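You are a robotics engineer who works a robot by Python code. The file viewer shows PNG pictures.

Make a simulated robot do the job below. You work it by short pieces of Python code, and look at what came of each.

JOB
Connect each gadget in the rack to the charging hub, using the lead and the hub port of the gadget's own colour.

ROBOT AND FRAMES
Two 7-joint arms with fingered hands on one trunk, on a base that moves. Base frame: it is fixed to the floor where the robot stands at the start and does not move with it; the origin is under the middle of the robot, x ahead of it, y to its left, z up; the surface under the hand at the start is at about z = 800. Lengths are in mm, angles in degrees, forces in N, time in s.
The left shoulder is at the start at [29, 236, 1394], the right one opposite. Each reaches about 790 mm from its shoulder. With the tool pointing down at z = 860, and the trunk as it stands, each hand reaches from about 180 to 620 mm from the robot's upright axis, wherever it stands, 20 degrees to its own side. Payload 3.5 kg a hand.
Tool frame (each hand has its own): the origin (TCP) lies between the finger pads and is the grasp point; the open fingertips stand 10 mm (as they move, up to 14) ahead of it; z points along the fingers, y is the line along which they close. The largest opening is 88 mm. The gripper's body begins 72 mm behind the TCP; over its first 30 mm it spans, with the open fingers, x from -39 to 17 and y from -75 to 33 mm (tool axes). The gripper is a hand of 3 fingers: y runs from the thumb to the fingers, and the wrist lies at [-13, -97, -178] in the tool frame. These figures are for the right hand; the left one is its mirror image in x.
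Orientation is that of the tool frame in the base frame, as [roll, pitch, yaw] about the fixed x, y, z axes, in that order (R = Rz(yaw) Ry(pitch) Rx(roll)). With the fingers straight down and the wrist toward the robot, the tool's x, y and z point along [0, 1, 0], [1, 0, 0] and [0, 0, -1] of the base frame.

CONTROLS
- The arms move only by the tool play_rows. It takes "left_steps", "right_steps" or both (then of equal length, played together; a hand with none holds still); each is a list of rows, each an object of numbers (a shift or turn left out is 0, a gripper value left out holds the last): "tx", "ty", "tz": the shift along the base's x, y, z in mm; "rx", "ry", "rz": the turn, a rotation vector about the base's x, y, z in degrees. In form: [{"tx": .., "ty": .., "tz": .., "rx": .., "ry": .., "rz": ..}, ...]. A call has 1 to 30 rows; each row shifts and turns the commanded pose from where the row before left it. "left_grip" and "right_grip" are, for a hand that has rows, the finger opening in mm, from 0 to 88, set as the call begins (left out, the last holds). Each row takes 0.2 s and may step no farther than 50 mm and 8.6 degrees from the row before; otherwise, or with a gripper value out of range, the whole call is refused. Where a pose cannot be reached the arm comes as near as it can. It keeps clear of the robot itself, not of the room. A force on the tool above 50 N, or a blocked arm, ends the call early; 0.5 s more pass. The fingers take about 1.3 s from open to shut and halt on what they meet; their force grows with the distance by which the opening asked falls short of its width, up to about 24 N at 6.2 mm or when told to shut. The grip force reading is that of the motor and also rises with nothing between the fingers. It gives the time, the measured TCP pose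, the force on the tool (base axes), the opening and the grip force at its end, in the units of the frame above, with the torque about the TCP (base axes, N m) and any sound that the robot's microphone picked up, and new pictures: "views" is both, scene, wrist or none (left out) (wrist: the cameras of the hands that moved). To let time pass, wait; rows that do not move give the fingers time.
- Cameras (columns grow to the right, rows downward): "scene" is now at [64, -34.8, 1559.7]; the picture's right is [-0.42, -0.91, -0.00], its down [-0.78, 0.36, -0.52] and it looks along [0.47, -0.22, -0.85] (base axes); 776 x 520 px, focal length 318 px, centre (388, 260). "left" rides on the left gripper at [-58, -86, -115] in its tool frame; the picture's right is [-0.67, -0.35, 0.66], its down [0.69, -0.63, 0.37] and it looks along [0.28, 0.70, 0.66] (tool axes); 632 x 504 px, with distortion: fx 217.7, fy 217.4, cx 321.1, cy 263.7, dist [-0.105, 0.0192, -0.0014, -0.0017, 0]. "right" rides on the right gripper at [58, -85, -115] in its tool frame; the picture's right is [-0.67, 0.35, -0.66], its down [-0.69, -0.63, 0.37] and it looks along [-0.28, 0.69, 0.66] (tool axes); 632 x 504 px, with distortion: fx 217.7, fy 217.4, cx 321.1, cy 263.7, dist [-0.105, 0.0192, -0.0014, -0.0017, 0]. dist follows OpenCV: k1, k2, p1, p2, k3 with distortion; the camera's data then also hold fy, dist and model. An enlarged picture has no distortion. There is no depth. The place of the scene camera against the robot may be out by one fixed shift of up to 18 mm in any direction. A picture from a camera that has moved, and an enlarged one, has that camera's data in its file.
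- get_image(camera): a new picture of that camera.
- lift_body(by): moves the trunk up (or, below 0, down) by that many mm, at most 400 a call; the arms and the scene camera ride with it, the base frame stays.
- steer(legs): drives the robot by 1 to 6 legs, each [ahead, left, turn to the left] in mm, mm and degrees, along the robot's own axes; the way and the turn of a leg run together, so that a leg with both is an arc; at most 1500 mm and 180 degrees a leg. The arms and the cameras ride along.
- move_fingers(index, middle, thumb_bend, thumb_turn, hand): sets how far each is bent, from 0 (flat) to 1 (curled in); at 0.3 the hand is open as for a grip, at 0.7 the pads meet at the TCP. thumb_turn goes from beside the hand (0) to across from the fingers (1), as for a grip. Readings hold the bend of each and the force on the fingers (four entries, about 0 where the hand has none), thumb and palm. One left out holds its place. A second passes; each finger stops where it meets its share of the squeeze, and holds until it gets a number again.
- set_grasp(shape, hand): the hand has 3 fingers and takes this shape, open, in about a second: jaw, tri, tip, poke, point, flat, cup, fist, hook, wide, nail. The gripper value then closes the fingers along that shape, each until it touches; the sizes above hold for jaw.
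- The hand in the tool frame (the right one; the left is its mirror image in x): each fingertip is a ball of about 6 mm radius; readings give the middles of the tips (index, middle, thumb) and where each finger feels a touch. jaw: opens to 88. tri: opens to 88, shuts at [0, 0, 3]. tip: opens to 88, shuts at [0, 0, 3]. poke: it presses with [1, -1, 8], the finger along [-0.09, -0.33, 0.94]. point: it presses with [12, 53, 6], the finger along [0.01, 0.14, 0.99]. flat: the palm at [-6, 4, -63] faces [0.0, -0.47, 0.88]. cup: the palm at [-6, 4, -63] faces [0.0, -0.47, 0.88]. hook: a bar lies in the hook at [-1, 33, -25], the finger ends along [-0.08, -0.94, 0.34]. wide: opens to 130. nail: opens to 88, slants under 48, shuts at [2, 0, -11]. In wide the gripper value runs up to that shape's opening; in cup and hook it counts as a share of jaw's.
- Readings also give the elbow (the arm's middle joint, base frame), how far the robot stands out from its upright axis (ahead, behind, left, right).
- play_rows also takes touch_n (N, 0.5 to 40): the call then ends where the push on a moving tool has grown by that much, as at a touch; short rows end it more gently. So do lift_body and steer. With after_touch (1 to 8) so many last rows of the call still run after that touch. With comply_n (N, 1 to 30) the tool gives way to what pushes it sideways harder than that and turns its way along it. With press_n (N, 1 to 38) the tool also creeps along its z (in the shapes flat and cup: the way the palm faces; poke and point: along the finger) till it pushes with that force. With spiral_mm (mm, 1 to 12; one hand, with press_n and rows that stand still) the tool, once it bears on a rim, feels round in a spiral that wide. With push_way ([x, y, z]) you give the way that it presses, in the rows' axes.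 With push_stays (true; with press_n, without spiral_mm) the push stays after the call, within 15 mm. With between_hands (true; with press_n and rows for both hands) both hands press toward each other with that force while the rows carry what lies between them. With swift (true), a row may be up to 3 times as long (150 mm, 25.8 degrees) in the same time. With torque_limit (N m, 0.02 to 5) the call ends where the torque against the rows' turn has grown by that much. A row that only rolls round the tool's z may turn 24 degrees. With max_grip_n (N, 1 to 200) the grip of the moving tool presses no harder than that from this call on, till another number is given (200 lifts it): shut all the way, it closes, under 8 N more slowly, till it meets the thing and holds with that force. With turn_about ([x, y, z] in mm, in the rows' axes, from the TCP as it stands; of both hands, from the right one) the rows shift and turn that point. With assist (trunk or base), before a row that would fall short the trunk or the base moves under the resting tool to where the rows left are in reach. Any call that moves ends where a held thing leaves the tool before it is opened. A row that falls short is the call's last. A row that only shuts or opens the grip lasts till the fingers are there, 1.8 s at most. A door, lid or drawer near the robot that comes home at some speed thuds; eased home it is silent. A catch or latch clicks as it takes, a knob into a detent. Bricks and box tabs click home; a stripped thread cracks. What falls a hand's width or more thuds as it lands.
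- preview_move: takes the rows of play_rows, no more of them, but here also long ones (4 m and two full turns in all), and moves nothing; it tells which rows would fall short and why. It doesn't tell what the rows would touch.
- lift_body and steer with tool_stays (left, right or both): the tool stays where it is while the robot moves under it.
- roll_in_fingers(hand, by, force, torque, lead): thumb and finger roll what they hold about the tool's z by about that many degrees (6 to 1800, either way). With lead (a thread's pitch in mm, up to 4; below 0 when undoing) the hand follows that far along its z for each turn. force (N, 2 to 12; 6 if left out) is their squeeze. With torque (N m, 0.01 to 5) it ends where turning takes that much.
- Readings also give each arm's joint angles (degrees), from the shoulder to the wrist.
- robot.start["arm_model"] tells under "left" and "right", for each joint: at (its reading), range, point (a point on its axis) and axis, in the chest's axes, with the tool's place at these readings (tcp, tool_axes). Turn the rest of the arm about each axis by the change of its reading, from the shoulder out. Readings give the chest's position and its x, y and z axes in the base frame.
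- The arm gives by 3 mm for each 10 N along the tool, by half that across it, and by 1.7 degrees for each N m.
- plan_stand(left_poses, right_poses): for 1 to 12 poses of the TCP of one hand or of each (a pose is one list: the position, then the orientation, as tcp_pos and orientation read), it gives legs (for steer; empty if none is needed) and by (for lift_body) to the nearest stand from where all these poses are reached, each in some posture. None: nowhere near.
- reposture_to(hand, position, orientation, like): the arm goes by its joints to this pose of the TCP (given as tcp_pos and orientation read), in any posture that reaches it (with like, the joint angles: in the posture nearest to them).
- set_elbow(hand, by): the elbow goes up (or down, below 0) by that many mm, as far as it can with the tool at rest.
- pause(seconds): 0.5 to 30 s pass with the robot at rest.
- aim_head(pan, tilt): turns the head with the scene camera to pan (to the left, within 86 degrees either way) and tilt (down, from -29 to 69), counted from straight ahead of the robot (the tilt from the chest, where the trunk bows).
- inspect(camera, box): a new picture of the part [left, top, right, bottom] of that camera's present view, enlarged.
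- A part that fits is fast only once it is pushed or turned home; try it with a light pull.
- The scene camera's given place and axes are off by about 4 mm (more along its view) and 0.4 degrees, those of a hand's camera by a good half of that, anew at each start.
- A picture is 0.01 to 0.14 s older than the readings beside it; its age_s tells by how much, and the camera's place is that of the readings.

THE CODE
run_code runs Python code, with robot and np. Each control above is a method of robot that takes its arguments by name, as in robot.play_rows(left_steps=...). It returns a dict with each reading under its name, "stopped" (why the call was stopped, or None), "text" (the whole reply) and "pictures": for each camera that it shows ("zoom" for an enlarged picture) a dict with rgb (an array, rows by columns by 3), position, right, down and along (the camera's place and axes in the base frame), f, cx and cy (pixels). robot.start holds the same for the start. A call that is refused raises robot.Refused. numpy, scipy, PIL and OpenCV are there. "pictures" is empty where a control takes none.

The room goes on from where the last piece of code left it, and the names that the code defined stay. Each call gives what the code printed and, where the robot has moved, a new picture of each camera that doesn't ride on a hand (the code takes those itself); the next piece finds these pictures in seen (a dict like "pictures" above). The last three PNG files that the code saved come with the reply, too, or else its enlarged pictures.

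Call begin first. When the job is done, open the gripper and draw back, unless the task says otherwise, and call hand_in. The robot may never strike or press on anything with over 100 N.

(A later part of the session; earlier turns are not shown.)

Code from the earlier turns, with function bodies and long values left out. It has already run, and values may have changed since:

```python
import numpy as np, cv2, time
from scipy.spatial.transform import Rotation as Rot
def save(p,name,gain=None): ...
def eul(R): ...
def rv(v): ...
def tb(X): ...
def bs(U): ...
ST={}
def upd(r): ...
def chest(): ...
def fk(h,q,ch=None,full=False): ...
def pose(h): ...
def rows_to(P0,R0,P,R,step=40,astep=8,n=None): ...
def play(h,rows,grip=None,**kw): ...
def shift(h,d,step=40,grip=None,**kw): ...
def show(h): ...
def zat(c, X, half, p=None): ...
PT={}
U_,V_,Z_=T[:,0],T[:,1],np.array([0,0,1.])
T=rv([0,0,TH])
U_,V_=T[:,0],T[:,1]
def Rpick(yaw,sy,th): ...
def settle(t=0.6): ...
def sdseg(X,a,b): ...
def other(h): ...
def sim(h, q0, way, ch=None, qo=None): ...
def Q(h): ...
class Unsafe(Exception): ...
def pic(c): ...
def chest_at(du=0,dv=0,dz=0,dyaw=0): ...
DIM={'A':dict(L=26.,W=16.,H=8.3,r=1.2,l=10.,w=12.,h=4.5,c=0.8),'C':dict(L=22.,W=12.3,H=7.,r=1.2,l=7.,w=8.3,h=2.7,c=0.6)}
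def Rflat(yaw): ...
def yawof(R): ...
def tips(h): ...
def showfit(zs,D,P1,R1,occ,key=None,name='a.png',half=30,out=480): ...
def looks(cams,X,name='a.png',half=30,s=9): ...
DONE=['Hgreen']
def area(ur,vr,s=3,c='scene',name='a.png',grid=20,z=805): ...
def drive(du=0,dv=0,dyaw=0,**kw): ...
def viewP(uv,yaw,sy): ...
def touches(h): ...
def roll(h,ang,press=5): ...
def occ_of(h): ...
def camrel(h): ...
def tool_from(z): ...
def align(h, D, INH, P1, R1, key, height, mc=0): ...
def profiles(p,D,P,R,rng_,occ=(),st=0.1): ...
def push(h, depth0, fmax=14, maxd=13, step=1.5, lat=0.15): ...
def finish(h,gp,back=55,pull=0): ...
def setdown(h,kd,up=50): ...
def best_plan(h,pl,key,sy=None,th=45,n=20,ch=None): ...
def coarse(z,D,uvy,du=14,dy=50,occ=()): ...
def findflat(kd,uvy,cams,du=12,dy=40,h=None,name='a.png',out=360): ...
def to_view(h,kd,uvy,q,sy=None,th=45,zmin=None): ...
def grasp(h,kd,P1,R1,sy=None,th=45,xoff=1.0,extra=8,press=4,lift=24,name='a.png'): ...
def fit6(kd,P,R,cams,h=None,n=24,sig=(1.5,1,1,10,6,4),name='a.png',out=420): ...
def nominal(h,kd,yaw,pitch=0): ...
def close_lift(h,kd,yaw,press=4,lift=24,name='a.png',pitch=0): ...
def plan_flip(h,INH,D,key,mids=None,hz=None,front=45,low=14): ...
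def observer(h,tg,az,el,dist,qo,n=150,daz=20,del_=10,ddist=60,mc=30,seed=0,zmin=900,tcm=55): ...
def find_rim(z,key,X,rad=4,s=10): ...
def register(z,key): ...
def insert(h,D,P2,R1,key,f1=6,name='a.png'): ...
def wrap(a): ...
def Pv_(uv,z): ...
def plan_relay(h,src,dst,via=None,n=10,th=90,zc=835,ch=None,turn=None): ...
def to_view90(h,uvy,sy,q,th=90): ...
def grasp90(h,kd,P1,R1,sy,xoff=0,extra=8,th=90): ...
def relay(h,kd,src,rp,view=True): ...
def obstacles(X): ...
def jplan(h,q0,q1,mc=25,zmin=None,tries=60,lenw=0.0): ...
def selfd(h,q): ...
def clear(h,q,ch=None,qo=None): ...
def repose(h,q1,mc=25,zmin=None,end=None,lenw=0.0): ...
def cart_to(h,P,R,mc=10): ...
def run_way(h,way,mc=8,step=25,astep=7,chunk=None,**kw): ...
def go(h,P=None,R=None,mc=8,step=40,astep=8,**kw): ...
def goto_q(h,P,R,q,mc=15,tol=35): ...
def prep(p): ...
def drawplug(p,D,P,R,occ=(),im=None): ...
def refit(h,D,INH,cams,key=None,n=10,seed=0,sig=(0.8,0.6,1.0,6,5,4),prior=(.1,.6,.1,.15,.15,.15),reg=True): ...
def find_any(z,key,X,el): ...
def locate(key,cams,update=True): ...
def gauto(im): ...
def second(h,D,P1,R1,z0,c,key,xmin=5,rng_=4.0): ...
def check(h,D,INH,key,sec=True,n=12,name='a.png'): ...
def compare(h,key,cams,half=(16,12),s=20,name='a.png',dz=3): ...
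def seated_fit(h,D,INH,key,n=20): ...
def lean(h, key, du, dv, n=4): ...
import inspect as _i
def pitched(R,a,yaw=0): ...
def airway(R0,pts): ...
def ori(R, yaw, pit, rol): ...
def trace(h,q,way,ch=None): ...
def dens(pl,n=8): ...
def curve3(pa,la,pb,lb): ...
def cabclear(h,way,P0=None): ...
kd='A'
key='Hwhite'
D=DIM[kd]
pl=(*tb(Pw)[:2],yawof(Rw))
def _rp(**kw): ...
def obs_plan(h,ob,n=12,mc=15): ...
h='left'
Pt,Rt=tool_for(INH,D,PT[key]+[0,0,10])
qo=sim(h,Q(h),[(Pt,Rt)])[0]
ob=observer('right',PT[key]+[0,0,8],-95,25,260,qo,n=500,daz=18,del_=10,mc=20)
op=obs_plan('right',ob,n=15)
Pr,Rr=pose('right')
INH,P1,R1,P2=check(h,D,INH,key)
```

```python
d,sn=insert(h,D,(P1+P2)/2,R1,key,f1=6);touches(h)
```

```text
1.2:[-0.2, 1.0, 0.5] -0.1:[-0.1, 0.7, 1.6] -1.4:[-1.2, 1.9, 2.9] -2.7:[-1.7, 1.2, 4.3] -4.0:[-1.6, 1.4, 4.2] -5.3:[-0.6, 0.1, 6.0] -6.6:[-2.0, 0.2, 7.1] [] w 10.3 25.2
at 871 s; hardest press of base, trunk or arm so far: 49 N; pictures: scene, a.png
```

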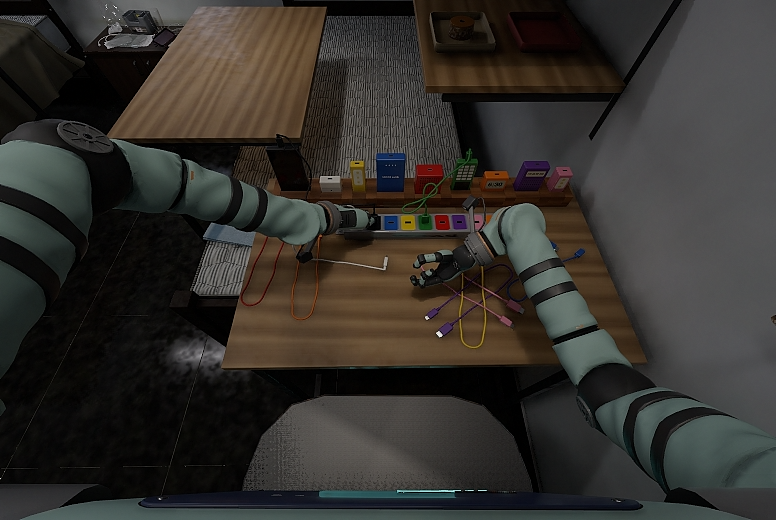

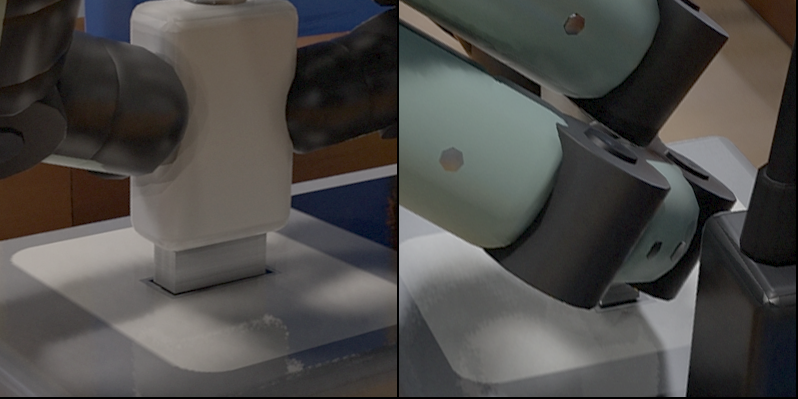

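```python
d,sn=push(h,d,fmax=18,maxd=19);touches(h);zs=looks([h,'right'],PT[key]+[0,0,10],'a.png',22,9)
```

```text
-8.1:[-1.2, 1.7, 8.1] -9.6:[-1.0, 1.9, 10.5] -11.1:[-1.1, 1.2, 10.2] -12.6:[-0.2, -0.7, 9.6] ['heard: snap'] w 10.4 23.6
at 875 s; hardest press of base, trunk or arm so far: 49 N; pictures: scene, a.png
```

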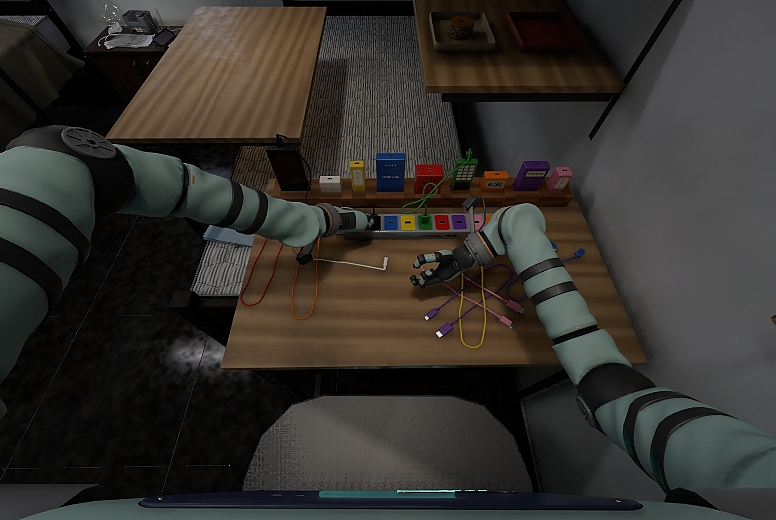

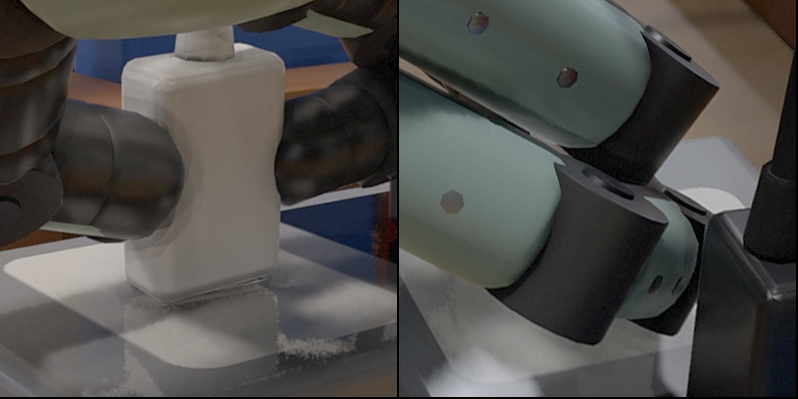

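```python
finish(h,23,back=55,pull=2.5);DONE.append(key)
save(zat('scene',bs([600,140,860]),100),'a.png');save(zat('right',bs([600,140,870]),130),'b.png');save(pic(h),'c.png')
```

```text
home 11.88 []
eased -1.95
[]
at 883 s; hardest press of base, trunk or arm so far: 49 N; pictures: scene, a.png, b.png, c.png
```

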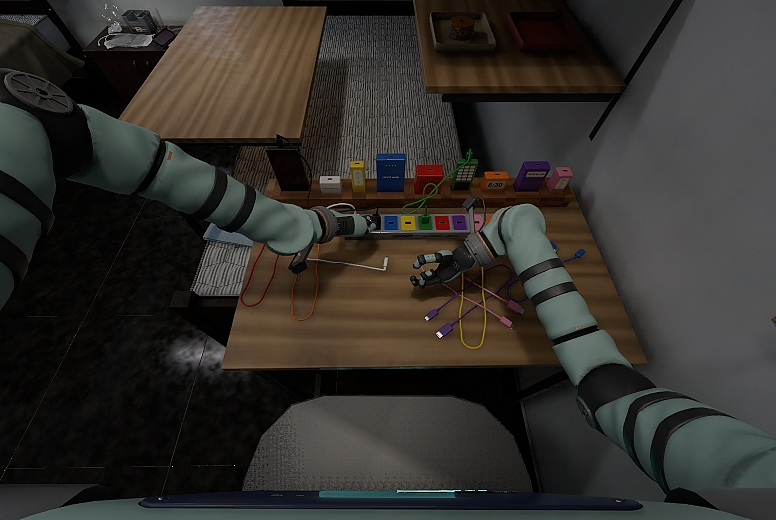

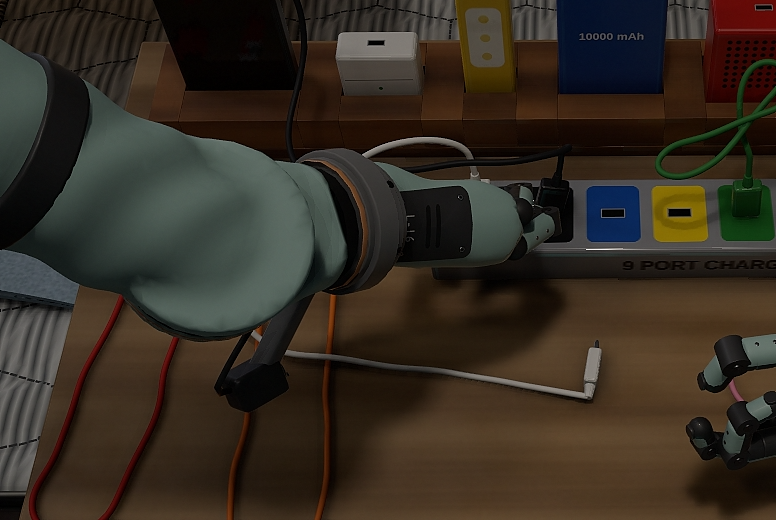

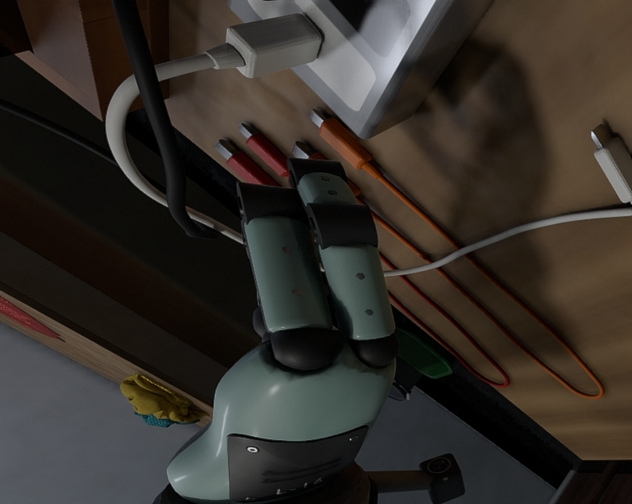

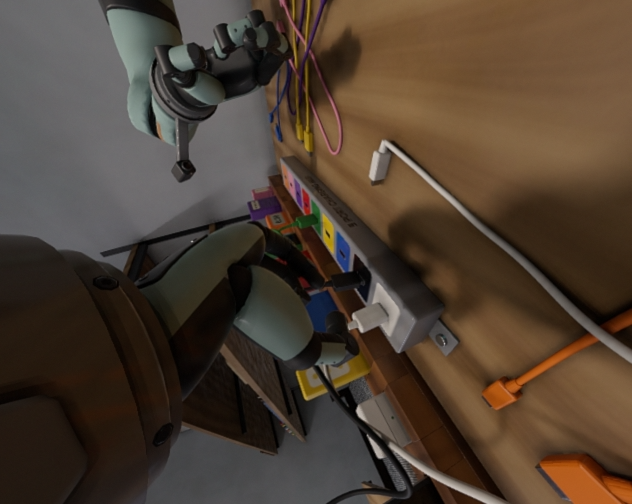

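```python
Ph,Rh=pose('left');go('left',Ph+bs([-60,0,50]),Rh,step=15)
Pr,Rr=pose('right');go('right',Pr+bs([20,-120,60]),Rr,step=25);show('right')
area((420,720),(-60,320),s=2.2)
kd='C';key='Gwhite';D=DIM[kd];pl=(566,20,-5)
for hh,du,dv in(('left',30,-50),('left',30,-20),('right',30,250),('right',30,320)):
    print(hh,du,dv);o=best_plan(hh,pl,key,ch=chest_at(du,dv),n=12)
```

```text
Traceback (most recent call last):
  File "code183", line 2, in <module>
    Pr,Rr=pose('right');go('right',Pr+bs([20,-120,60]),Rr,step=25);show('right')
                        ~~^^^^^^^^^^^^^^^^^^^^^^^^^^^^^^^^^^^^^^^^
  File "code116", line 23, in go
    P0,R0=pose(h);return run_way(h,[(P0 if P is None else np.array(P,float),R0 if R is None else R)],mc,step,astep,**kw)
                         ~~~~~~~^^^^^^^^^^^^^^^^^^^^^^^^^^^^^^^^^^^^^^^^^^^^^^^^^^^^^^^^^^^^^^^^^^^^^^^^^^^^^^^^^^^^^^^^
  File "code116", line 14, in run_way
    if not ok or w[0]<lim: raise Unsafe('midway %d/%d '%(i,len(rows))+str((ok,w,q.round())))
                           ^^^^^^^^^^^^^^^^^^^^^^^^^^^^^^^^^^^^^^^^^^^^^^^^^^^^^^^^^^^^^^^^^
Unsafe: midway 4/6 (True, (11.759159138261353, 'elbow-rail'), array([  26.,   32.,  -11.,   80.,  142., -127.,  145.]))
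at 886 s; hardest press of base, trunk or arm so far: 49 N; pictures: scene
```

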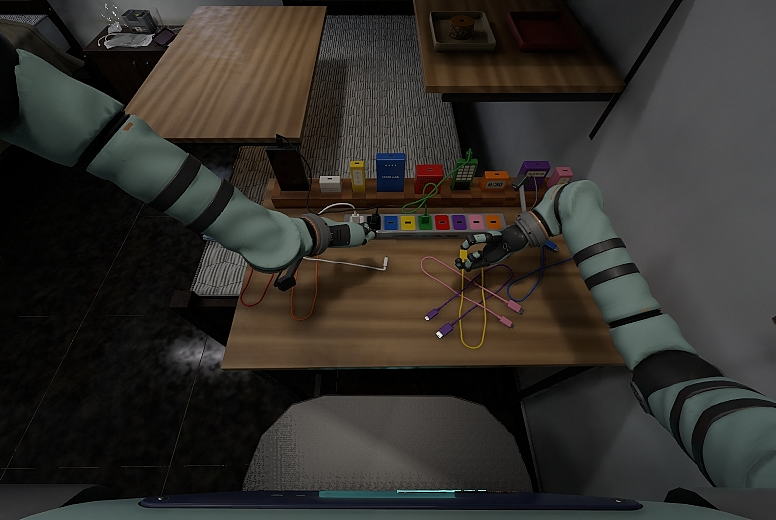

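```python
def raild(q=None):
    P,R,pts,axs=fk('right',Q('right') if q is None else q,None,True);X=np.array([tb(pts[2]+(pts[3]-pts[2])*t) for t in np.linspace(0,1,8)]+[tb(pts[3]+(pts[4]-pts[3])*t) for t in (.5,1)])
    return float(min(sdseg(X,np.array([-400,-422,1080.]),np.array([335,-422,1080.])).min()-65,X[:,1].min()+490-60))
def tuck(goal=75):
    for i in range(5):
        if raild()>=goal: break
        e0=tb(ST['right_elbow']);by=-12
        r=upd(robot.set_elbow(hand='right',by=by));e1=tb(ST['right_elbow'])
        if r['stopped']: raise Unsafe(r['stopped'])
        if e1[1]-e0[1]<3: break
    print('tuck',round(raild()),tb(ST['right_elbow']).round())
def run_way(h,way,mc=8,step=25,astep=7,chunk=None,**kw):
    c0=clear(h,Q(h),qo=Q(other(h)))[0];mc=min(mc,c0-1)
    q,ok,w,jm=sim(h,Q(h),way,qo=Q(other(h)))
    if not ok or w[0]<mc: raise Unsafe(str((ok,w,q.round())))
    P0,R0=pose(h);rows=[];ps=[]
    for P,R in way:
        rr=rows_to(P0,R0,P,R,step,astep);rows+=rr;w_=Rot.from_matrix(R@R0.T).as_rotvec(degrees=True)
        ps+=[(P0+(P-P0)*(i+1)/len(rr),rv(w_*(i+1)/len(rr))@R0) for i in range(len(rr))];P0,R0=P,R
    i=0
    while i<len(rows):
        n=chunk or (10 if h=='left' or tb(chest()[0])[1]>200 else 4 if raild()>70 else 2)
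        if h=='right' and raild()<45 and 'touch_n' not in kw and len(rows)>3: tuck(60)
        if i or h=='right':
            q,ok,w,jm=sim(h,Q(h),ps[i:i+n],qo=Q(other(h)))
            lim=min(mc,-15) if w[1]=='cam-forearm' else (max(mc,14) if ('rail' in w[1] or 'wall' in w[1]) and c0>16 else mc)
            if not ok or w[0]<lim: raise Unsafe('midway %d/%d '%(i,len(rows))+str((ok,w,q.round())))
        r=play(h,rows[i:i+n],**kw)
        if r['stopped']:
            if 'touch_n' in kw: return r
            raise Unsafe(r['stopped'])
        e=np.linalg.norm(pose(h)[0]-ps[min(i+n,len(rows))-1][0])
        if e>8: raise Unsafe('fell short %.0f'%e)
        i+=n
    return r
show('right');print(raild(),clear('right',Q('right')));tuck();show('right')
area((420,720),(-60,320),s=2.2)
kd='C';key='Gwhite';D=DIM[kd];pl=(566,20,-5)
for hh,du,dv in(('left',30,-50),('left',30,-20),('right',30,250),('right',30,320)):
    print(hh,du,dv);o=best_plan(hh,pl,key,ch=chest_at(du,dv),n=12)
```

```text
right tb [ 493.49 -100.38  942.3 ] z [-0.26  0.96  0.12] y [-0.14  0.09 -0.99] F [0.2, -0.4, -1.2] w 25.3 ff [0.0, 0.1, 0.0, 0.0, 0.1, 0.0] q [  25.   27.  -11.   83.  135. -124.  145.] elb [ 256. -333. 1001.]
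50.68565975744282 (42.71538098772703, 'elbow-rail')
tuck 91 [ 251. -291.  983.]
right tb [493.86 -98.41 942.3 ] z [-0.26  0.96  0.13] y [-0.14  0.09 -0.99] F [0.0, 1.1, -0.1] w 25.3 ff [0.0, 0.0, 0.0, 0.0, 0.1, 0.0] q [  24.   17.    0.   83.  135. -142.  156.] elb [ 251. -291.  983.]
left 30 -50
True [  96.   -1. -130.   87. -146.  103.   11.] [ 47.  38. -47.  62. -95.  35.  68.] ((26.189059904159762, 'knuckle-table'), (13.56600278889917, 'cam-forearm'), 13)
True [  94.    0. -127.   87. -151.  107.    7.] [  44.   35.  -38.   62. -104.   41.   66.] ((26.188992373348356, 'knuckle-table'), (11.863444070474912, 'cam-forearm'), 11)
left 30 -20
True [  99.   -8. -132.   80. -137.   99.   11.] [ 51.  38. -56.  63. -92.  29.  76.] ((26.192395239986695, 'knuckle-table'), (14.411921038419976, 'cam-forearm'), 10)
True [  99.   -8. -131.   80. -138.   99.   11.] [ 51.  38. -56.  63. -92.  29.  76.] ((26.1923614582347, 'knuckle-table'), (14.258593736753468, 'cam-forearm'), 10)
right 30 250
True [  3.   1. -18. 105. -20. -99. 156.] [ 71.  37. -95.  59. -19.  10.  41.] ((13.242818542676176, 'fore-trunk'), (17.458753315149075, 'thumb-Gyellow'), 9)
False [  94.   25. -141.  106. -159.   96.   24.] [ 55.  33. -61.  59. -91.  27.  78.] ((23.370463907167874, 'cam-forearm'), (17.52594843520685, 'thumb-Gyellow'), 4)
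right 30 320
False [  49.   56.  -86.  109.   52. -122. -128.] [ 43.  28. -27.  57.  94. -50. -97.] ((26.185229860262098, 'knuckle-table'), (17.468344329188355, 'thumb-Gyellow'), 28)
True [ 39.  54. -73. 109. 141. 124. -42.] [  85.   36. -132.   58.   59.   30.  -21.] ((26.187748300764042, 'knuckle-table'), (17.467876823498052, 'thumb-Gyellow'), 14)
at 888 s; hardest press of base, trunk or arm so far: 49 N; pictures: scene, a.png
```

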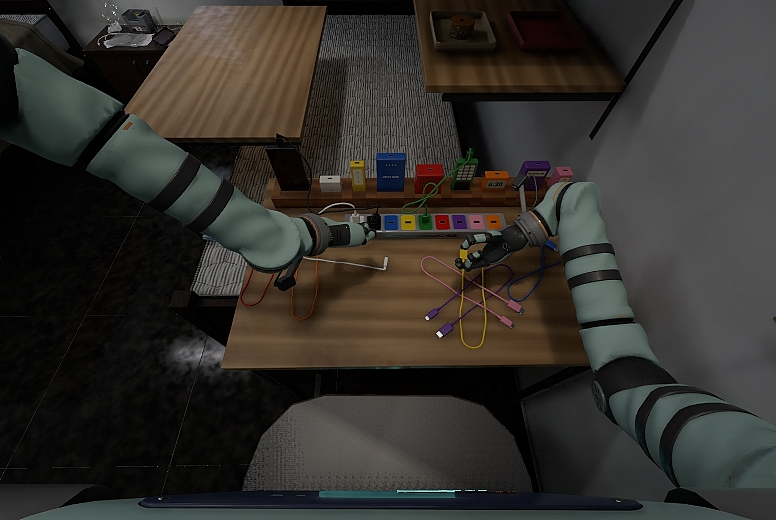

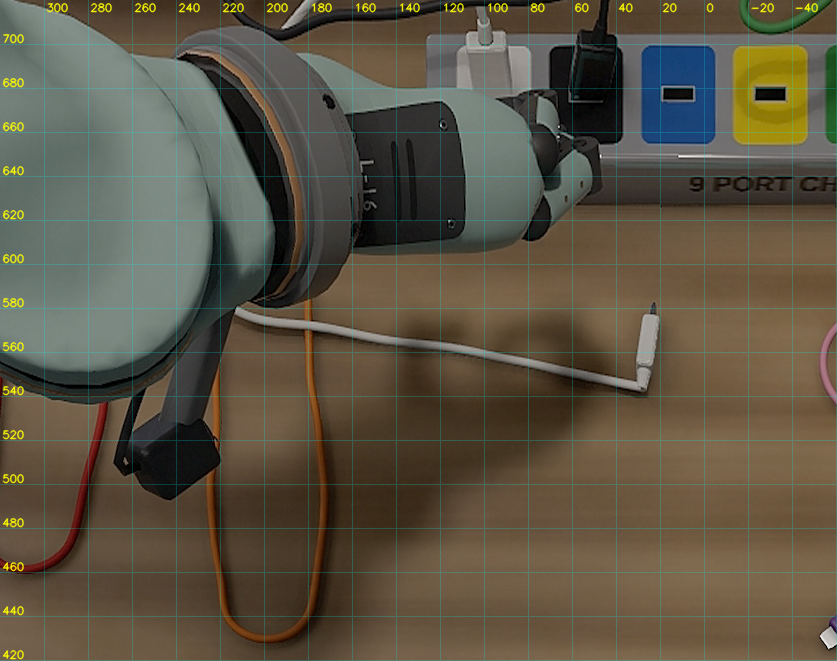

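```python
print(DIM)
E=dict(DIM['C']);E['W'],E['H']=E['H'],E['W'];E['w'],E['h']=E['h'],E['w'];DIM['E']=E
h='left';Pw,Rw=findflat('E',(563,26,-8),['scene'],h=h,name='b.png');src=(*tb(Pw)[:2],yawof(Rw))
for du,dv in((0,0),(0,-40)):
    print(du,dv);rp=plan_relay(h,src,(570,125,-15),ch=chest_at(du,dv))
```

```text
{'A': {'L': 26.0, 'W': 16.0, 'H': 9.0, 'r': 1.2, 'l': 9.0, 'w': 12.0, 'h': 4.5, 'c': 0.8}, 'C': {'L': 22.0, 'W': 12.0, 'H': 8.0, 'r': 1.2, 'l': 7.0, 'w': 8.3, 'h': 2.7, 'c': 0.6}}
found E [561.47  25.53] -8.5 [0.6  0.59 0.54]
0 0
relay -1 [  82.   31. -101.   72.  145.  -42.  -57.] [ 66.  32. -94.  55. 150. -57. -80.] ((27.550791346844704, 'cam-forearm'), 14)
relay -1 [ 72.  31. -83.  72. -82.  53. 107.] [ 61.  32. -82.  55. -75.  63.  73.] ((22.080280777114524, 'cam-forearm'), 44)
0 -40
relay -1 [ 73.  37. -88.  76. -75.  51. 103.] [ 62.  36. -85.  56. -69.  63.  68.] ((23.32386653233992, 'cam-forearm'), 51)
relay -1 [ 67.  36. -77.  76. 124. -58. -45.] [ 55.  35. -72.  56. 133. -70. -72.] ((17.448847226009477, 'cam-forearm'), 31)
at 888 s; hardest press of base, trunk or arm so far: 49 N; pictures: b.png
```

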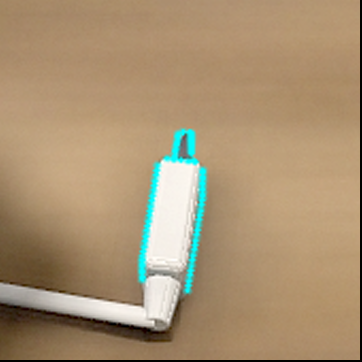

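```python
rp=plan_relay(h,src,(570,125,-15));rp.sort(key=lambda x:np.abs(x[2]-Q(h)).max())
relay(h,'E',src,rp[0]);show(h)
Pe,Re=findflat('E',(570,125,-15),[h],du=8,dy=25,h=h,name='b.png');save(pic(h),'a.png')
```

```text
relay -1 [ 73.  31. -86.  72. 129. -51. -47.] [ 60.  31. -80.  55. 137. -63. -72.] ((21.57798625169336, 'cam-forearm'), 27)
relay -1 [  95.   25. -125.   72.  -12.   34.   77.] [  79.   27. -123.   55.  -20.   50.   54.] ((32.025851010073666, 'thumb-table'), 23)
found E [560.65  25.22] -8.6 [0.89 0.89 0.89]
STOP stopped in row 9 (left hand): the force on the tool changed by as much as was asked; the commanded pose now lies on the row's line, as far along as the tool got
tips [560.79   9.86 807.78 564.94  37.96 806.43] F [0.28 0.27 1.9 ] [2.6, 0.0, 0.0, 0.0, 0.6, 0.1]
 touches [[558.7, 13.1, 799.9], None, [567.3, 34.1, 800.1]]
closed [559.61  17.26 806.39 563.77  33.01 807.12] 4.5 [11.0, 0.0, 0.1, 0.0, 9.3, 0.0]
STOP stopped in row 7 (left hand): the force on the tool changed by as much as was asked; the commanded pose now lies on the row's line, as far along as the tool got
left tb [567.14 125.5  857.1 ] z [-0.   -0.01 -1.  ] y [-0.26 -0.97  0.01] F [-1.0, 0.7, 0.1] w 16.8 ff [0.0, 0.1, 0.0, 0.0, 0.0, 0.0] q [ 67.  40. -85.  69. 140. -61. -66.] elb [ 402.  381. 1163.]
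found E [562.14 122.52] -4.3 [0.56 0.54 0.54]
at 920 s; hardest press of base, trunk or arm so far: 49 N; pictures: scene, b.png, a.png
```

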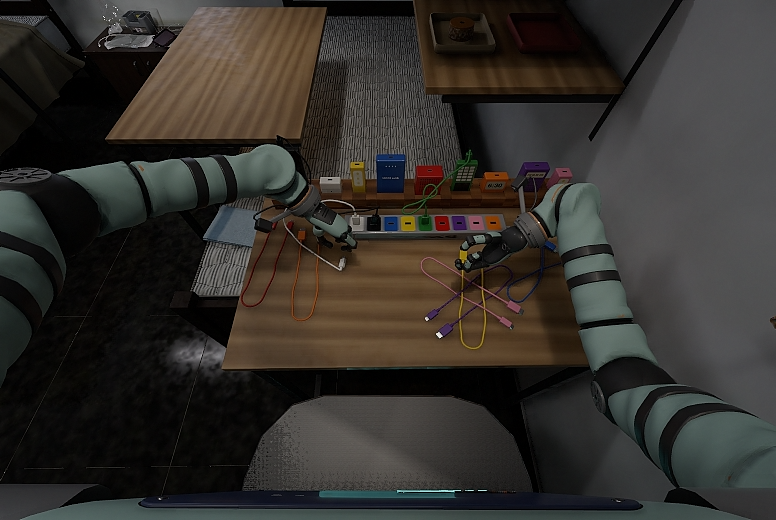

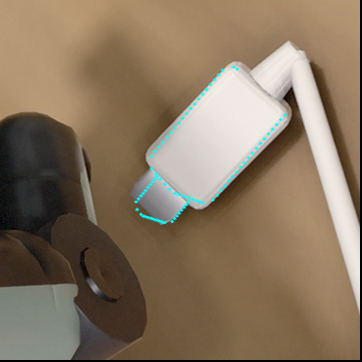

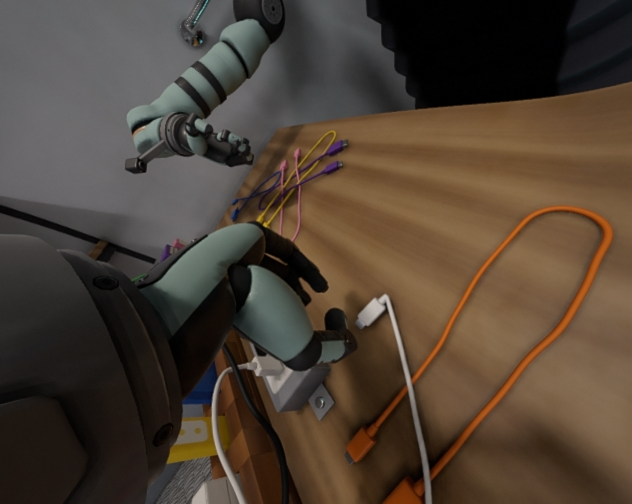

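```python
Pc,Rc_=findflat('C',(562,124,-5),[h],du=8,dy=25,h=h,name='b.png');area((500,700),(60,300),s=3.5)
```

```text
found C [562.71 121.27] -9.0 [0.86 0.86 0.86]
at 920 s; hardest press of base, trunk or arm so far: 49 N; pictures: b.png, a.png
```

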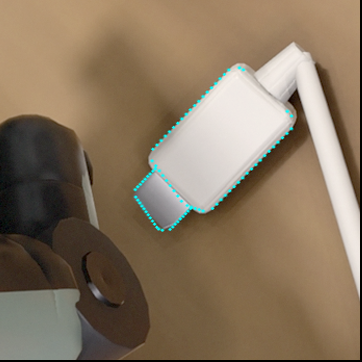

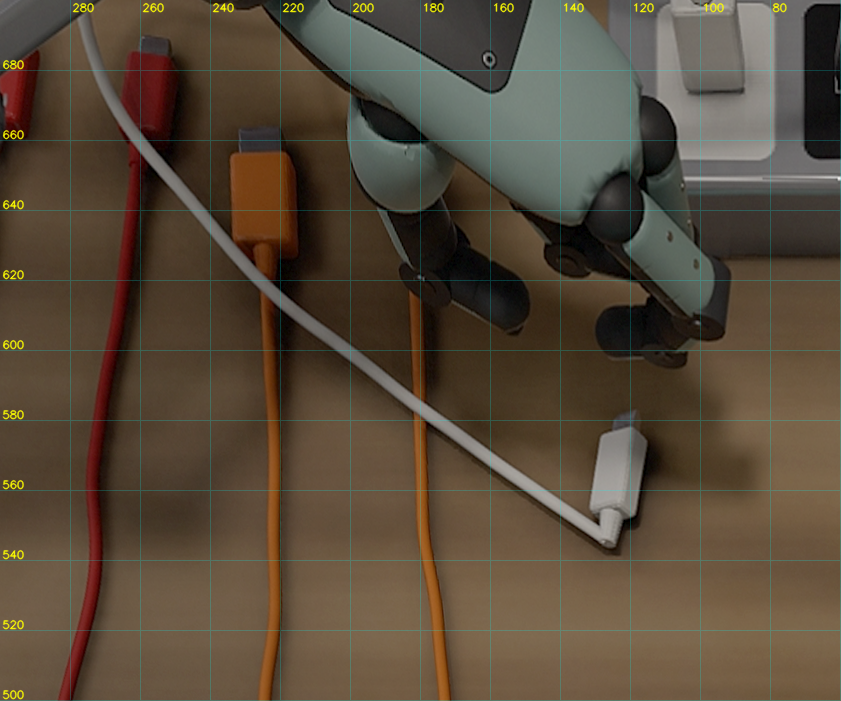

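```python
pl=(*tb(Pc)[:2],yawof(Rc_));print(pl,tb(chest()[0]))
go(h,pose(h)[0]+bs([-20,0,60]))
for du,dv in((0,-30),(20,-60),(40,-60)):
    print(du,dv);o=best_plan(h,pl,key,ch=chest_at(du,dv),n=16)
```

```text
(np.float64(562.7079373676355), np.float64(121.2691253581834), -8.991799877551633) [  77.96   28.12 1243.8 ]
0 -30
False [ 43.  27. -73.  98. 123. 137. -62.] [  58.   35.  -64.   49.  128.  -29. -110.] ((26.19302678186432, 'knuckle-table'), (19.36459270327871, 'knuckle-Gyellow'), 17)
False [ 53.  29. -85.  98. 135. 137. -50.] [  86.   29. -142.   49.   65.   34.  -16.] ((26.19276485767182, 'knuckle-table'), (19.35552467457331, 'knuckle-Gyellow'), 3)
20 -60
True [  97.   12. -141.  104. -157.   95.   24.] [ 52.  41. -58.  58. -76.  31.  60.] ((24.271592976988245, 'cam-forearm'), (19.34660303342109, 'knuckle-Gyellow'), 4)
True [ 100.    9. -143.  104. -153.   91.   28.] [ 53.  41. -59.  58. -74.  30.  59.] ((24.237014357577024, 'cam-forearm'), (19.346984607876507, 'knuckle-Gyellow'), 3)
40 -60
False [ 15.  19. -48. 108. 102. 124. -80.] [  63.   49.  -86.   66.  156.  -15. -129.] ((26.189369255159136, 'knuckle-table'), (19.344480231573023, 'knuckle-Gyellow'), 7)
True [ 100.    7. -144.  107. -153.   93.   31.] [ 52.  45. -62.  66. -76.  25.  67.] ((20.937485723700405, 'cam-forearm'), (18.99964800752369, 'cam-forearm'), 3)
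at 921 s; hardest press of base, trunk or arm so far: 49 N; pictures: scene
```

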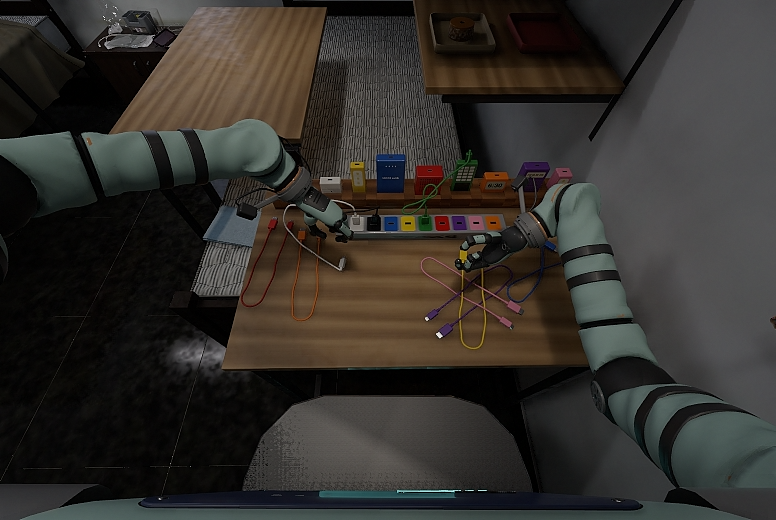

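```python
go(h,bs([530,150,950]));drive(0,-30,0);print(raild())
qv=o_=np.array([43,27,-73,98,123,137,-62.]);play(h,[{}]*2,grip=D['W']+8)
to_view(h,kd,pl,qv,zmin=900);show(h)
P1,R1=findflat(kd,pl,[h],du=5,dy=12,h=h,name='b.png')
```

```text
base [89.03 -3.03] -0.8999999999999986 None
63.46403107338
left tb [541.61 142.9  837.3 ] z [ 0.7  -0.11 -0.71] y [0.15 0.99 0.  ] F [-0.5, 1.1, -0.2] w 19.3 ff [0.0, 0.1, 0.0, 0.0, 0.1, 0.0] q [ 39.  29. -76.  99. 123. 132. -55.] elb [ 318.  336. 1032.]
found C [564.27 122.  ] -13.6 [0.63 0.63 0.63]
at 935 s; hardest press of base, trunk or arm so far: 49 N; pictures: scene, b.png
```

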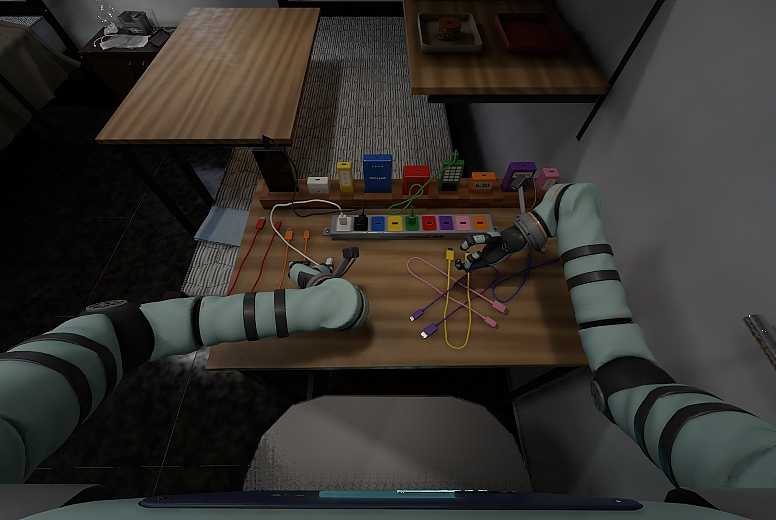

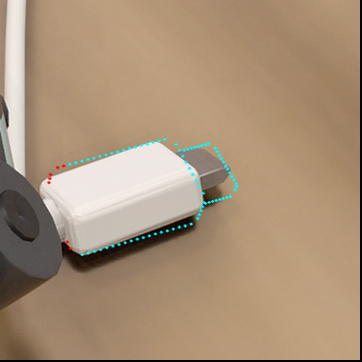

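```python
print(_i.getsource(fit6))
out=fit6('C',Pc,Rc_,[h,'scene'],h=h,n=30,sig=(1.5,1,1,15,6,4));print(out if not isinstance(out,tuple) else [np.round(x,2) if isinstance(x,np.ndarray) else type(x) for x in out])
```

```text
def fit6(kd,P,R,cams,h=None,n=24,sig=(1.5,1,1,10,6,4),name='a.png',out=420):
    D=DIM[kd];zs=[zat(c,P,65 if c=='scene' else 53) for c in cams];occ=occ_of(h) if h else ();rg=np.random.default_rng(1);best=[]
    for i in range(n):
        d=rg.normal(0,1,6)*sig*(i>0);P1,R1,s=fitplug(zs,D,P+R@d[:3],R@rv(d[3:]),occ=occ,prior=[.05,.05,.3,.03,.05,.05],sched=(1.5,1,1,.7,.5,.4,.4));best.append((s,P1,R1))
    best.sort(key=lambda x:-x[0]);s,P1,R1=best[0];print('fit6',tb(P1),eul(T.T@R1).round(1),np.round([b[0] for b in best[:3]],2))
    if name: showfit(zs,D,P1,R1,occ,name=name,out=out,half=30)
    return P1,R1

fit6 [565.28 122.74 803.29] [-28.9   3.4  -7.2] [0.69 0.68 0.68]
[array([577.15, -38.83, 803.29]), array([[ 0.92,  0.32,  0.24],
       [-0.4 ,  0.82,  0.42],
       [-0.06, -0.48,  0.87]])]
at 935 s; hardest press of base, trunk or arm so far: 49 N; pictures: a.png
```

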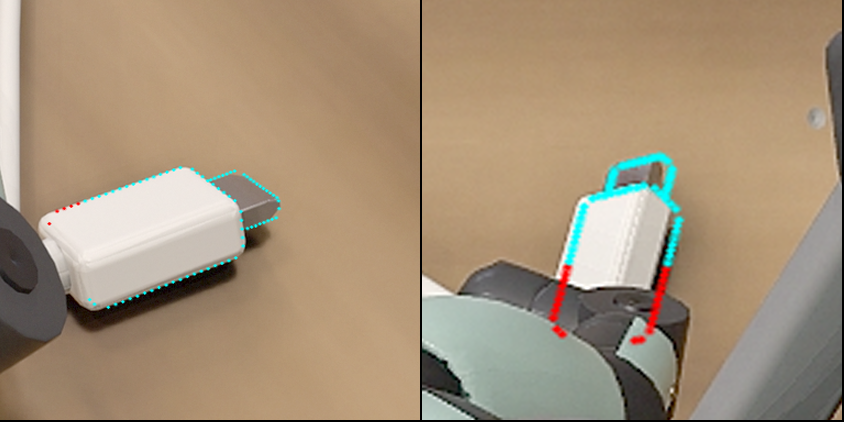

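```python
Pv,Rv=pose(h)
def poke(h,i,u,v,z0=824,n=9,f=1.5):
    t=tb(tips(h)[i]);shift(h,bs([u-t[0],v-t[1],0]),step=10);t=tb(tips(h)[i]);shift(h,bs([u-t[0],v-t[1],z0-t[2]]),step=5)
    r=play(h,[dict(tz=-1.5)]*n,touch_n=f);print(tb(tips(h)[i]),tb(r[h+'_ft_force']));shift(h,[0,0,14],step=3)
poke(h,2,563,118.5);go(h,Pv,Rv,step=10,mc=0);settle(.5)
P1,R1=findflat(kd,pl,[h],du=5,dy=15,h=h,name='b.png');P6,R6=fit6('C',P1,R1,[h],h=h,n=16,sig=(1.5,1,1,15,6,4))
```

```text
STOP stopped in row 9 (left hand): the force on the tool changed by as much as was asked; the commanded pose now lies on the row's line, as far along as the tool got
[562.11 119.12 815.92] [-0.69 -0.51  0.2 ]
found C [563.71 119.9 ] -7.3 [0.93 0.93 0.93]
fit6 [564.08 120.02 804.86] [-7.5  2.5 -6.5] [0.97 0.97 0.97]
at 943 s; hardest press of base, trunk or arm so far: 49 N; pictures: scene, b.png, a.png
```

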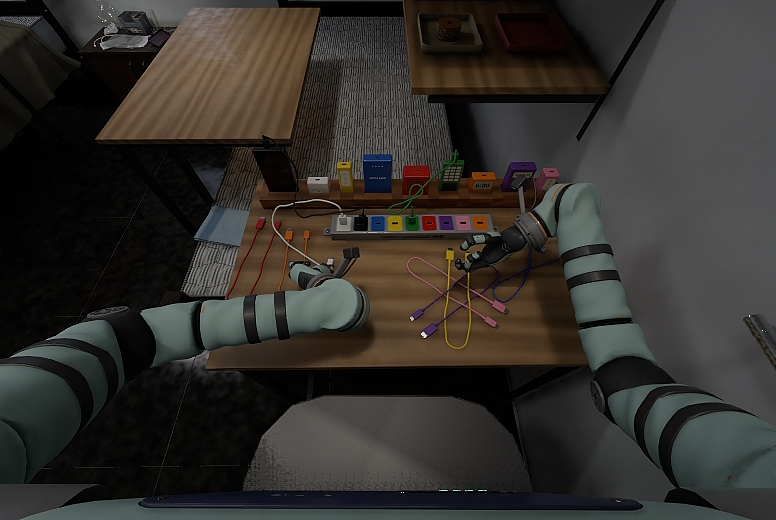

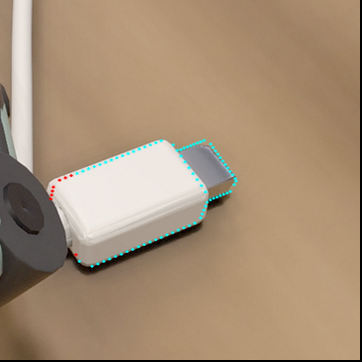

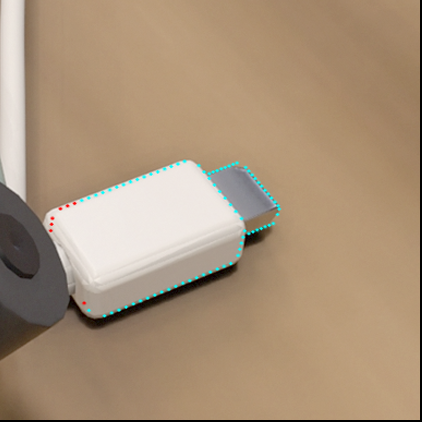

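```python
poke(h,2,562,117,z0=820,n=7,f=3);go(h,Pv,Rv,step=10,mc=0);settle(.5)
P1,R1=findflat(kd,pl,[h],du=5,dy=15,h=h,name='b.png');P6,R6=fit6('C',P1,R1,[h],h=h,n=10,sig=(1.5,1,1,8,4,4),name=None)
INH=grasp(h,kd,P1,R1,th=45,xoff=1.0);print('in-hand angle',np.degrees(np.arccos(INH[1][2,0])))
```

```text
STOP stopped in row 7 (left hand): the force on the tool changed by as much as was asked; the commanded pose now lies on the row's line, as far along as the tool got
[563.42 117.04 813.55] [0.73 0.   3.8 ]
found C [561.98 121.  ] -6.0 [0.93 0.93 0.93]
fit6 [562.06 120.94 805.53] [-8.8  3.4 -5.4] [0.97 0.97 0.97]
STOP stopped in row 9 (left hand): the force on the tool changed by as much as was asked; the commanded pose now lies on the row's line, as far along as the tool got
tips [563.17 136.83 807.26 559.41 105.65 807.83] F [0.54 0.28 2.99] [0.8, 0.0, 0.0, 0.0, 0.4, 0.0]
 touches [[564.0, 139.6, 800.2], None, None]
closed [564.12 130.44 807.45 559.74 108.79 808.31] 9.0 [8.4, 0.1, 0.0, 0.1, 9.4, 0.0]
fit [0.88 0.87 0.87] [0.89] moved [-0.72  0.37 -0.56] [-4.6  0.7  0.5] tips [[1.9, 9.8, 3.2], [-0.6, -11.5, 1.5]] reg []
 w 7.5 9.6
in-hand angle 44.50399373971185
at 968 s; hardest press of base, trunk or arm so far: 49 N; pictures: scene, b.png, a.png
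```

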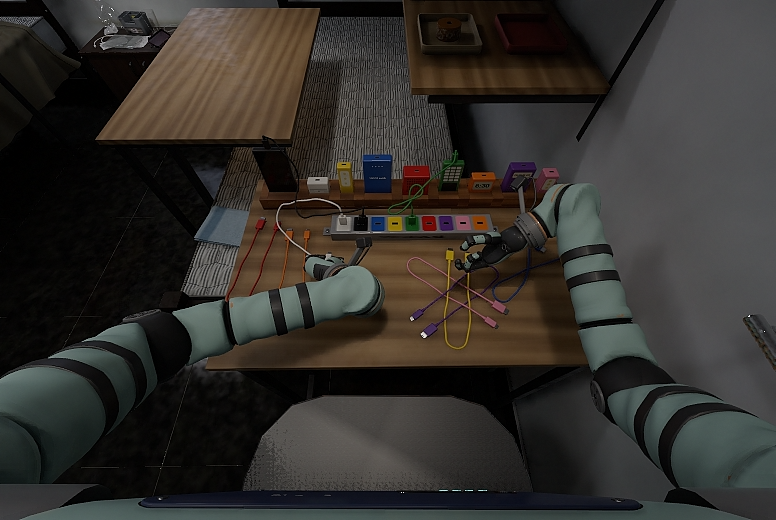

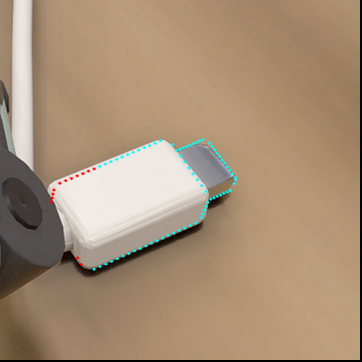

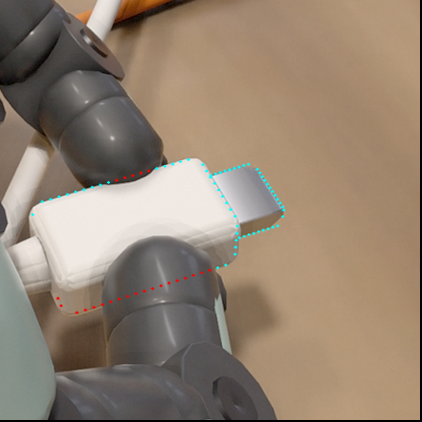

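```python
Ph,Rh=pose(h);m=tips(h)[[0,2]].mean(0);dR=rv(Z_*-28);m2=m+bs([8,-12,0])
go(h,m2+dR@(Ph-m),dR@Rh,step=6,astep=4,mc=3)
setdown(h,kd,up=10);settle(.5)
pl=(*tb(m2)[:2],yawof(dR@R1));go(h,viewP(pl[:2],pl[2],1),Rpick(pl[2],1,45),step=10,mc=0);settle(.5)
P1,R1=findflat(kd,pl,[h],du=6,dy=20,h=h,name='b.png');P6,R6=fit6('C',P1,R1,[h],h=h,n=10,sig=(1.5,1,1,8,4,4),name=None);save(zat(h,P1,90),'a.png')
```

```text
STOP stopped in row 6 (left hand): the force on the tool changed by as much as was asked; the commanded pose now lies on the row's line, as far along as the tool got
found C [576.14 111.47] -27.1 [0.76 0.74 0.74]
fit6 [576.94 110.94 805.61] [-24.6   2.7 -25.2] [0.92 0.91 0.76]
at 978 s; hardest press of base, trunk or arm so far: 49 N; pictures: scene, b.png, a.png
```

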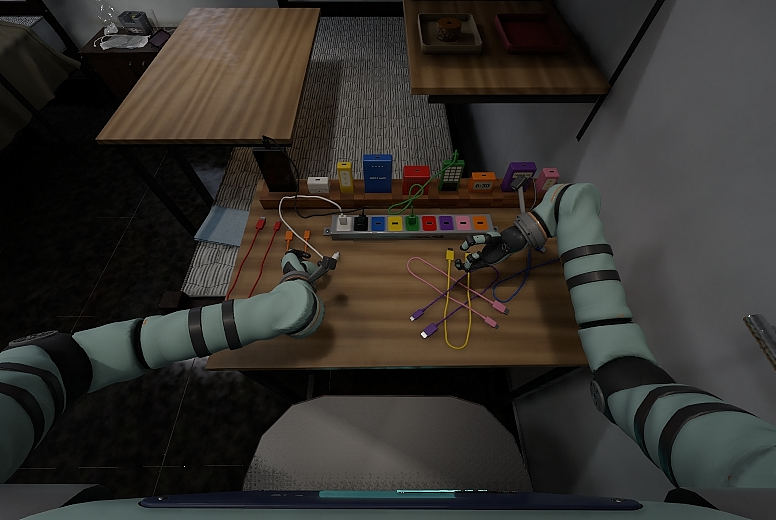

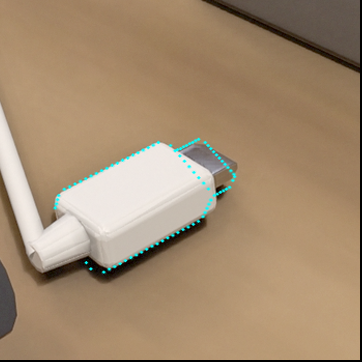

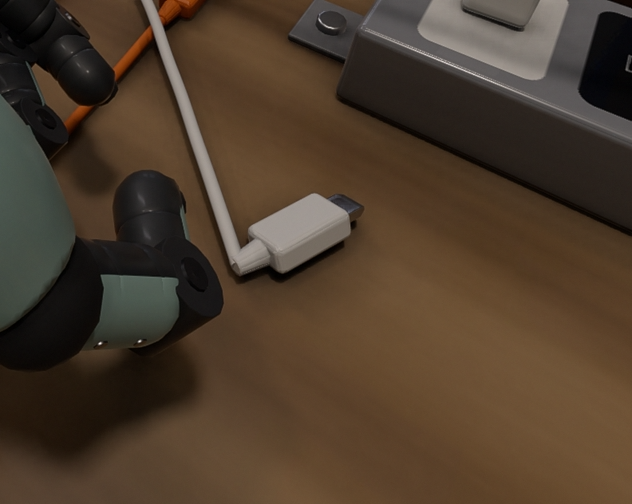

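```python
pl=(576.5,111,-26);Pv,Rv=pose(h)
poke(h,2,575,107.8,z0=823,n=9,f=3);go(h,Pv,Rv,step=10,mc=0);settle(.5)
P1,R1=findflat(kd,pl,[h],du=5,dy=15,h=h,name='b.png');P6,R6=fit6('C',P1,R1,[h],h=h,n=10,sig=(1.5,1,1,8,4,4),name=None)
if abs(eul(T.T@R6)[0])<12:
    INH=grasp(h,kd,P1,R1,th=45,xoff=1.0);print('in-hand angle',np.degrees(np.arccos(INH[1][2,0])))
```

```text
STOP stopped in row 7 (left hand): the force on the tool changed by as much as was asked; the commanded pose now lies on the row's line, as far along as the tool got
[574.03 108.21 815.89] [ 0.95 -0.77  1.1 ]
found C [576.15 111.17] -26.2 [0.77 0.76 0.74]
fit6 [576.77 110.81 805.56] [-24.6   2.5 -24.3] [0.92 0.92 0.91]
at 986 s; hardest press of base, trunk or arm so far: 49 N; pictures: scene, b.png
```

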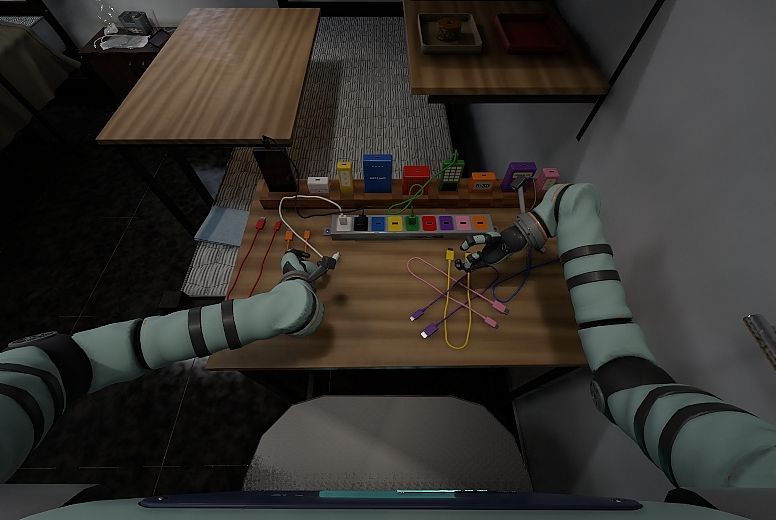

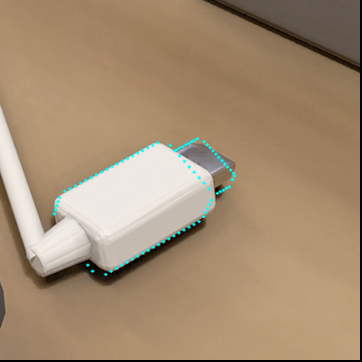

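```python
P1=bs([576.3,111.2,805]);R1=Rflat(-25)
INH=grasp(h,kd,P1,R1,th=45,xoff=1.0,extra=9);INH,P1,R1,zs,occ=refit(h,D,INH,[h],n=24,sig=(1,.6,1.2,14,5,4));showfit(zs,D,P1,R1,occ,half=26);print('in-hand angle',np.degrees(np.arccos(INH[1][2,0])),eul(T.T@R1))
```

```text
STOP stopped in row 9 (left hand): the force on the tool changed by as much as was asked; the commanded pose now lies on the row's line, as far along as the tool got
tips [583.03 126.72 806.56 567.56  95.2  806.96] F [-0.85 -0.03  2.88] [0.3, 2.8, 0.0, 0.0, 0.6, 0.1]
 touches [[583.7, 121.5, 800.6], [565.1, 116.9, 807.4], [570.3, 92.5, 800.8]]
closed [580.35 115.13 806.68 570.1   97.49 807.59] 6.6 [12.6, 0.0, 0.0, 0.1, 14.1, 0.1]
fit [0.86 0.86 0.85] [0.86] moved [-1.04  1.36  0.89] [-1.3 -7.4 -2.7] tips [[2.2, 8.9, -0.3], [1.4, -10.3, -1.1]] reg []
 w 4.5 11.1
fit [0.87 0.86 0.86] [0.86] moved [-0.01 -0.06 -0.09] [4.1 0.1 0.5] tips [[2.3, 8.9, -0.8], [1.3, -10.3, -0.3]] reg []
in-hand angle 51.98275474315518 [  2.74  -7.16 -27.15]
at 1005 s; hardest press of base, trunk or arm so far: 49 N; pictures: scene, a.png
```

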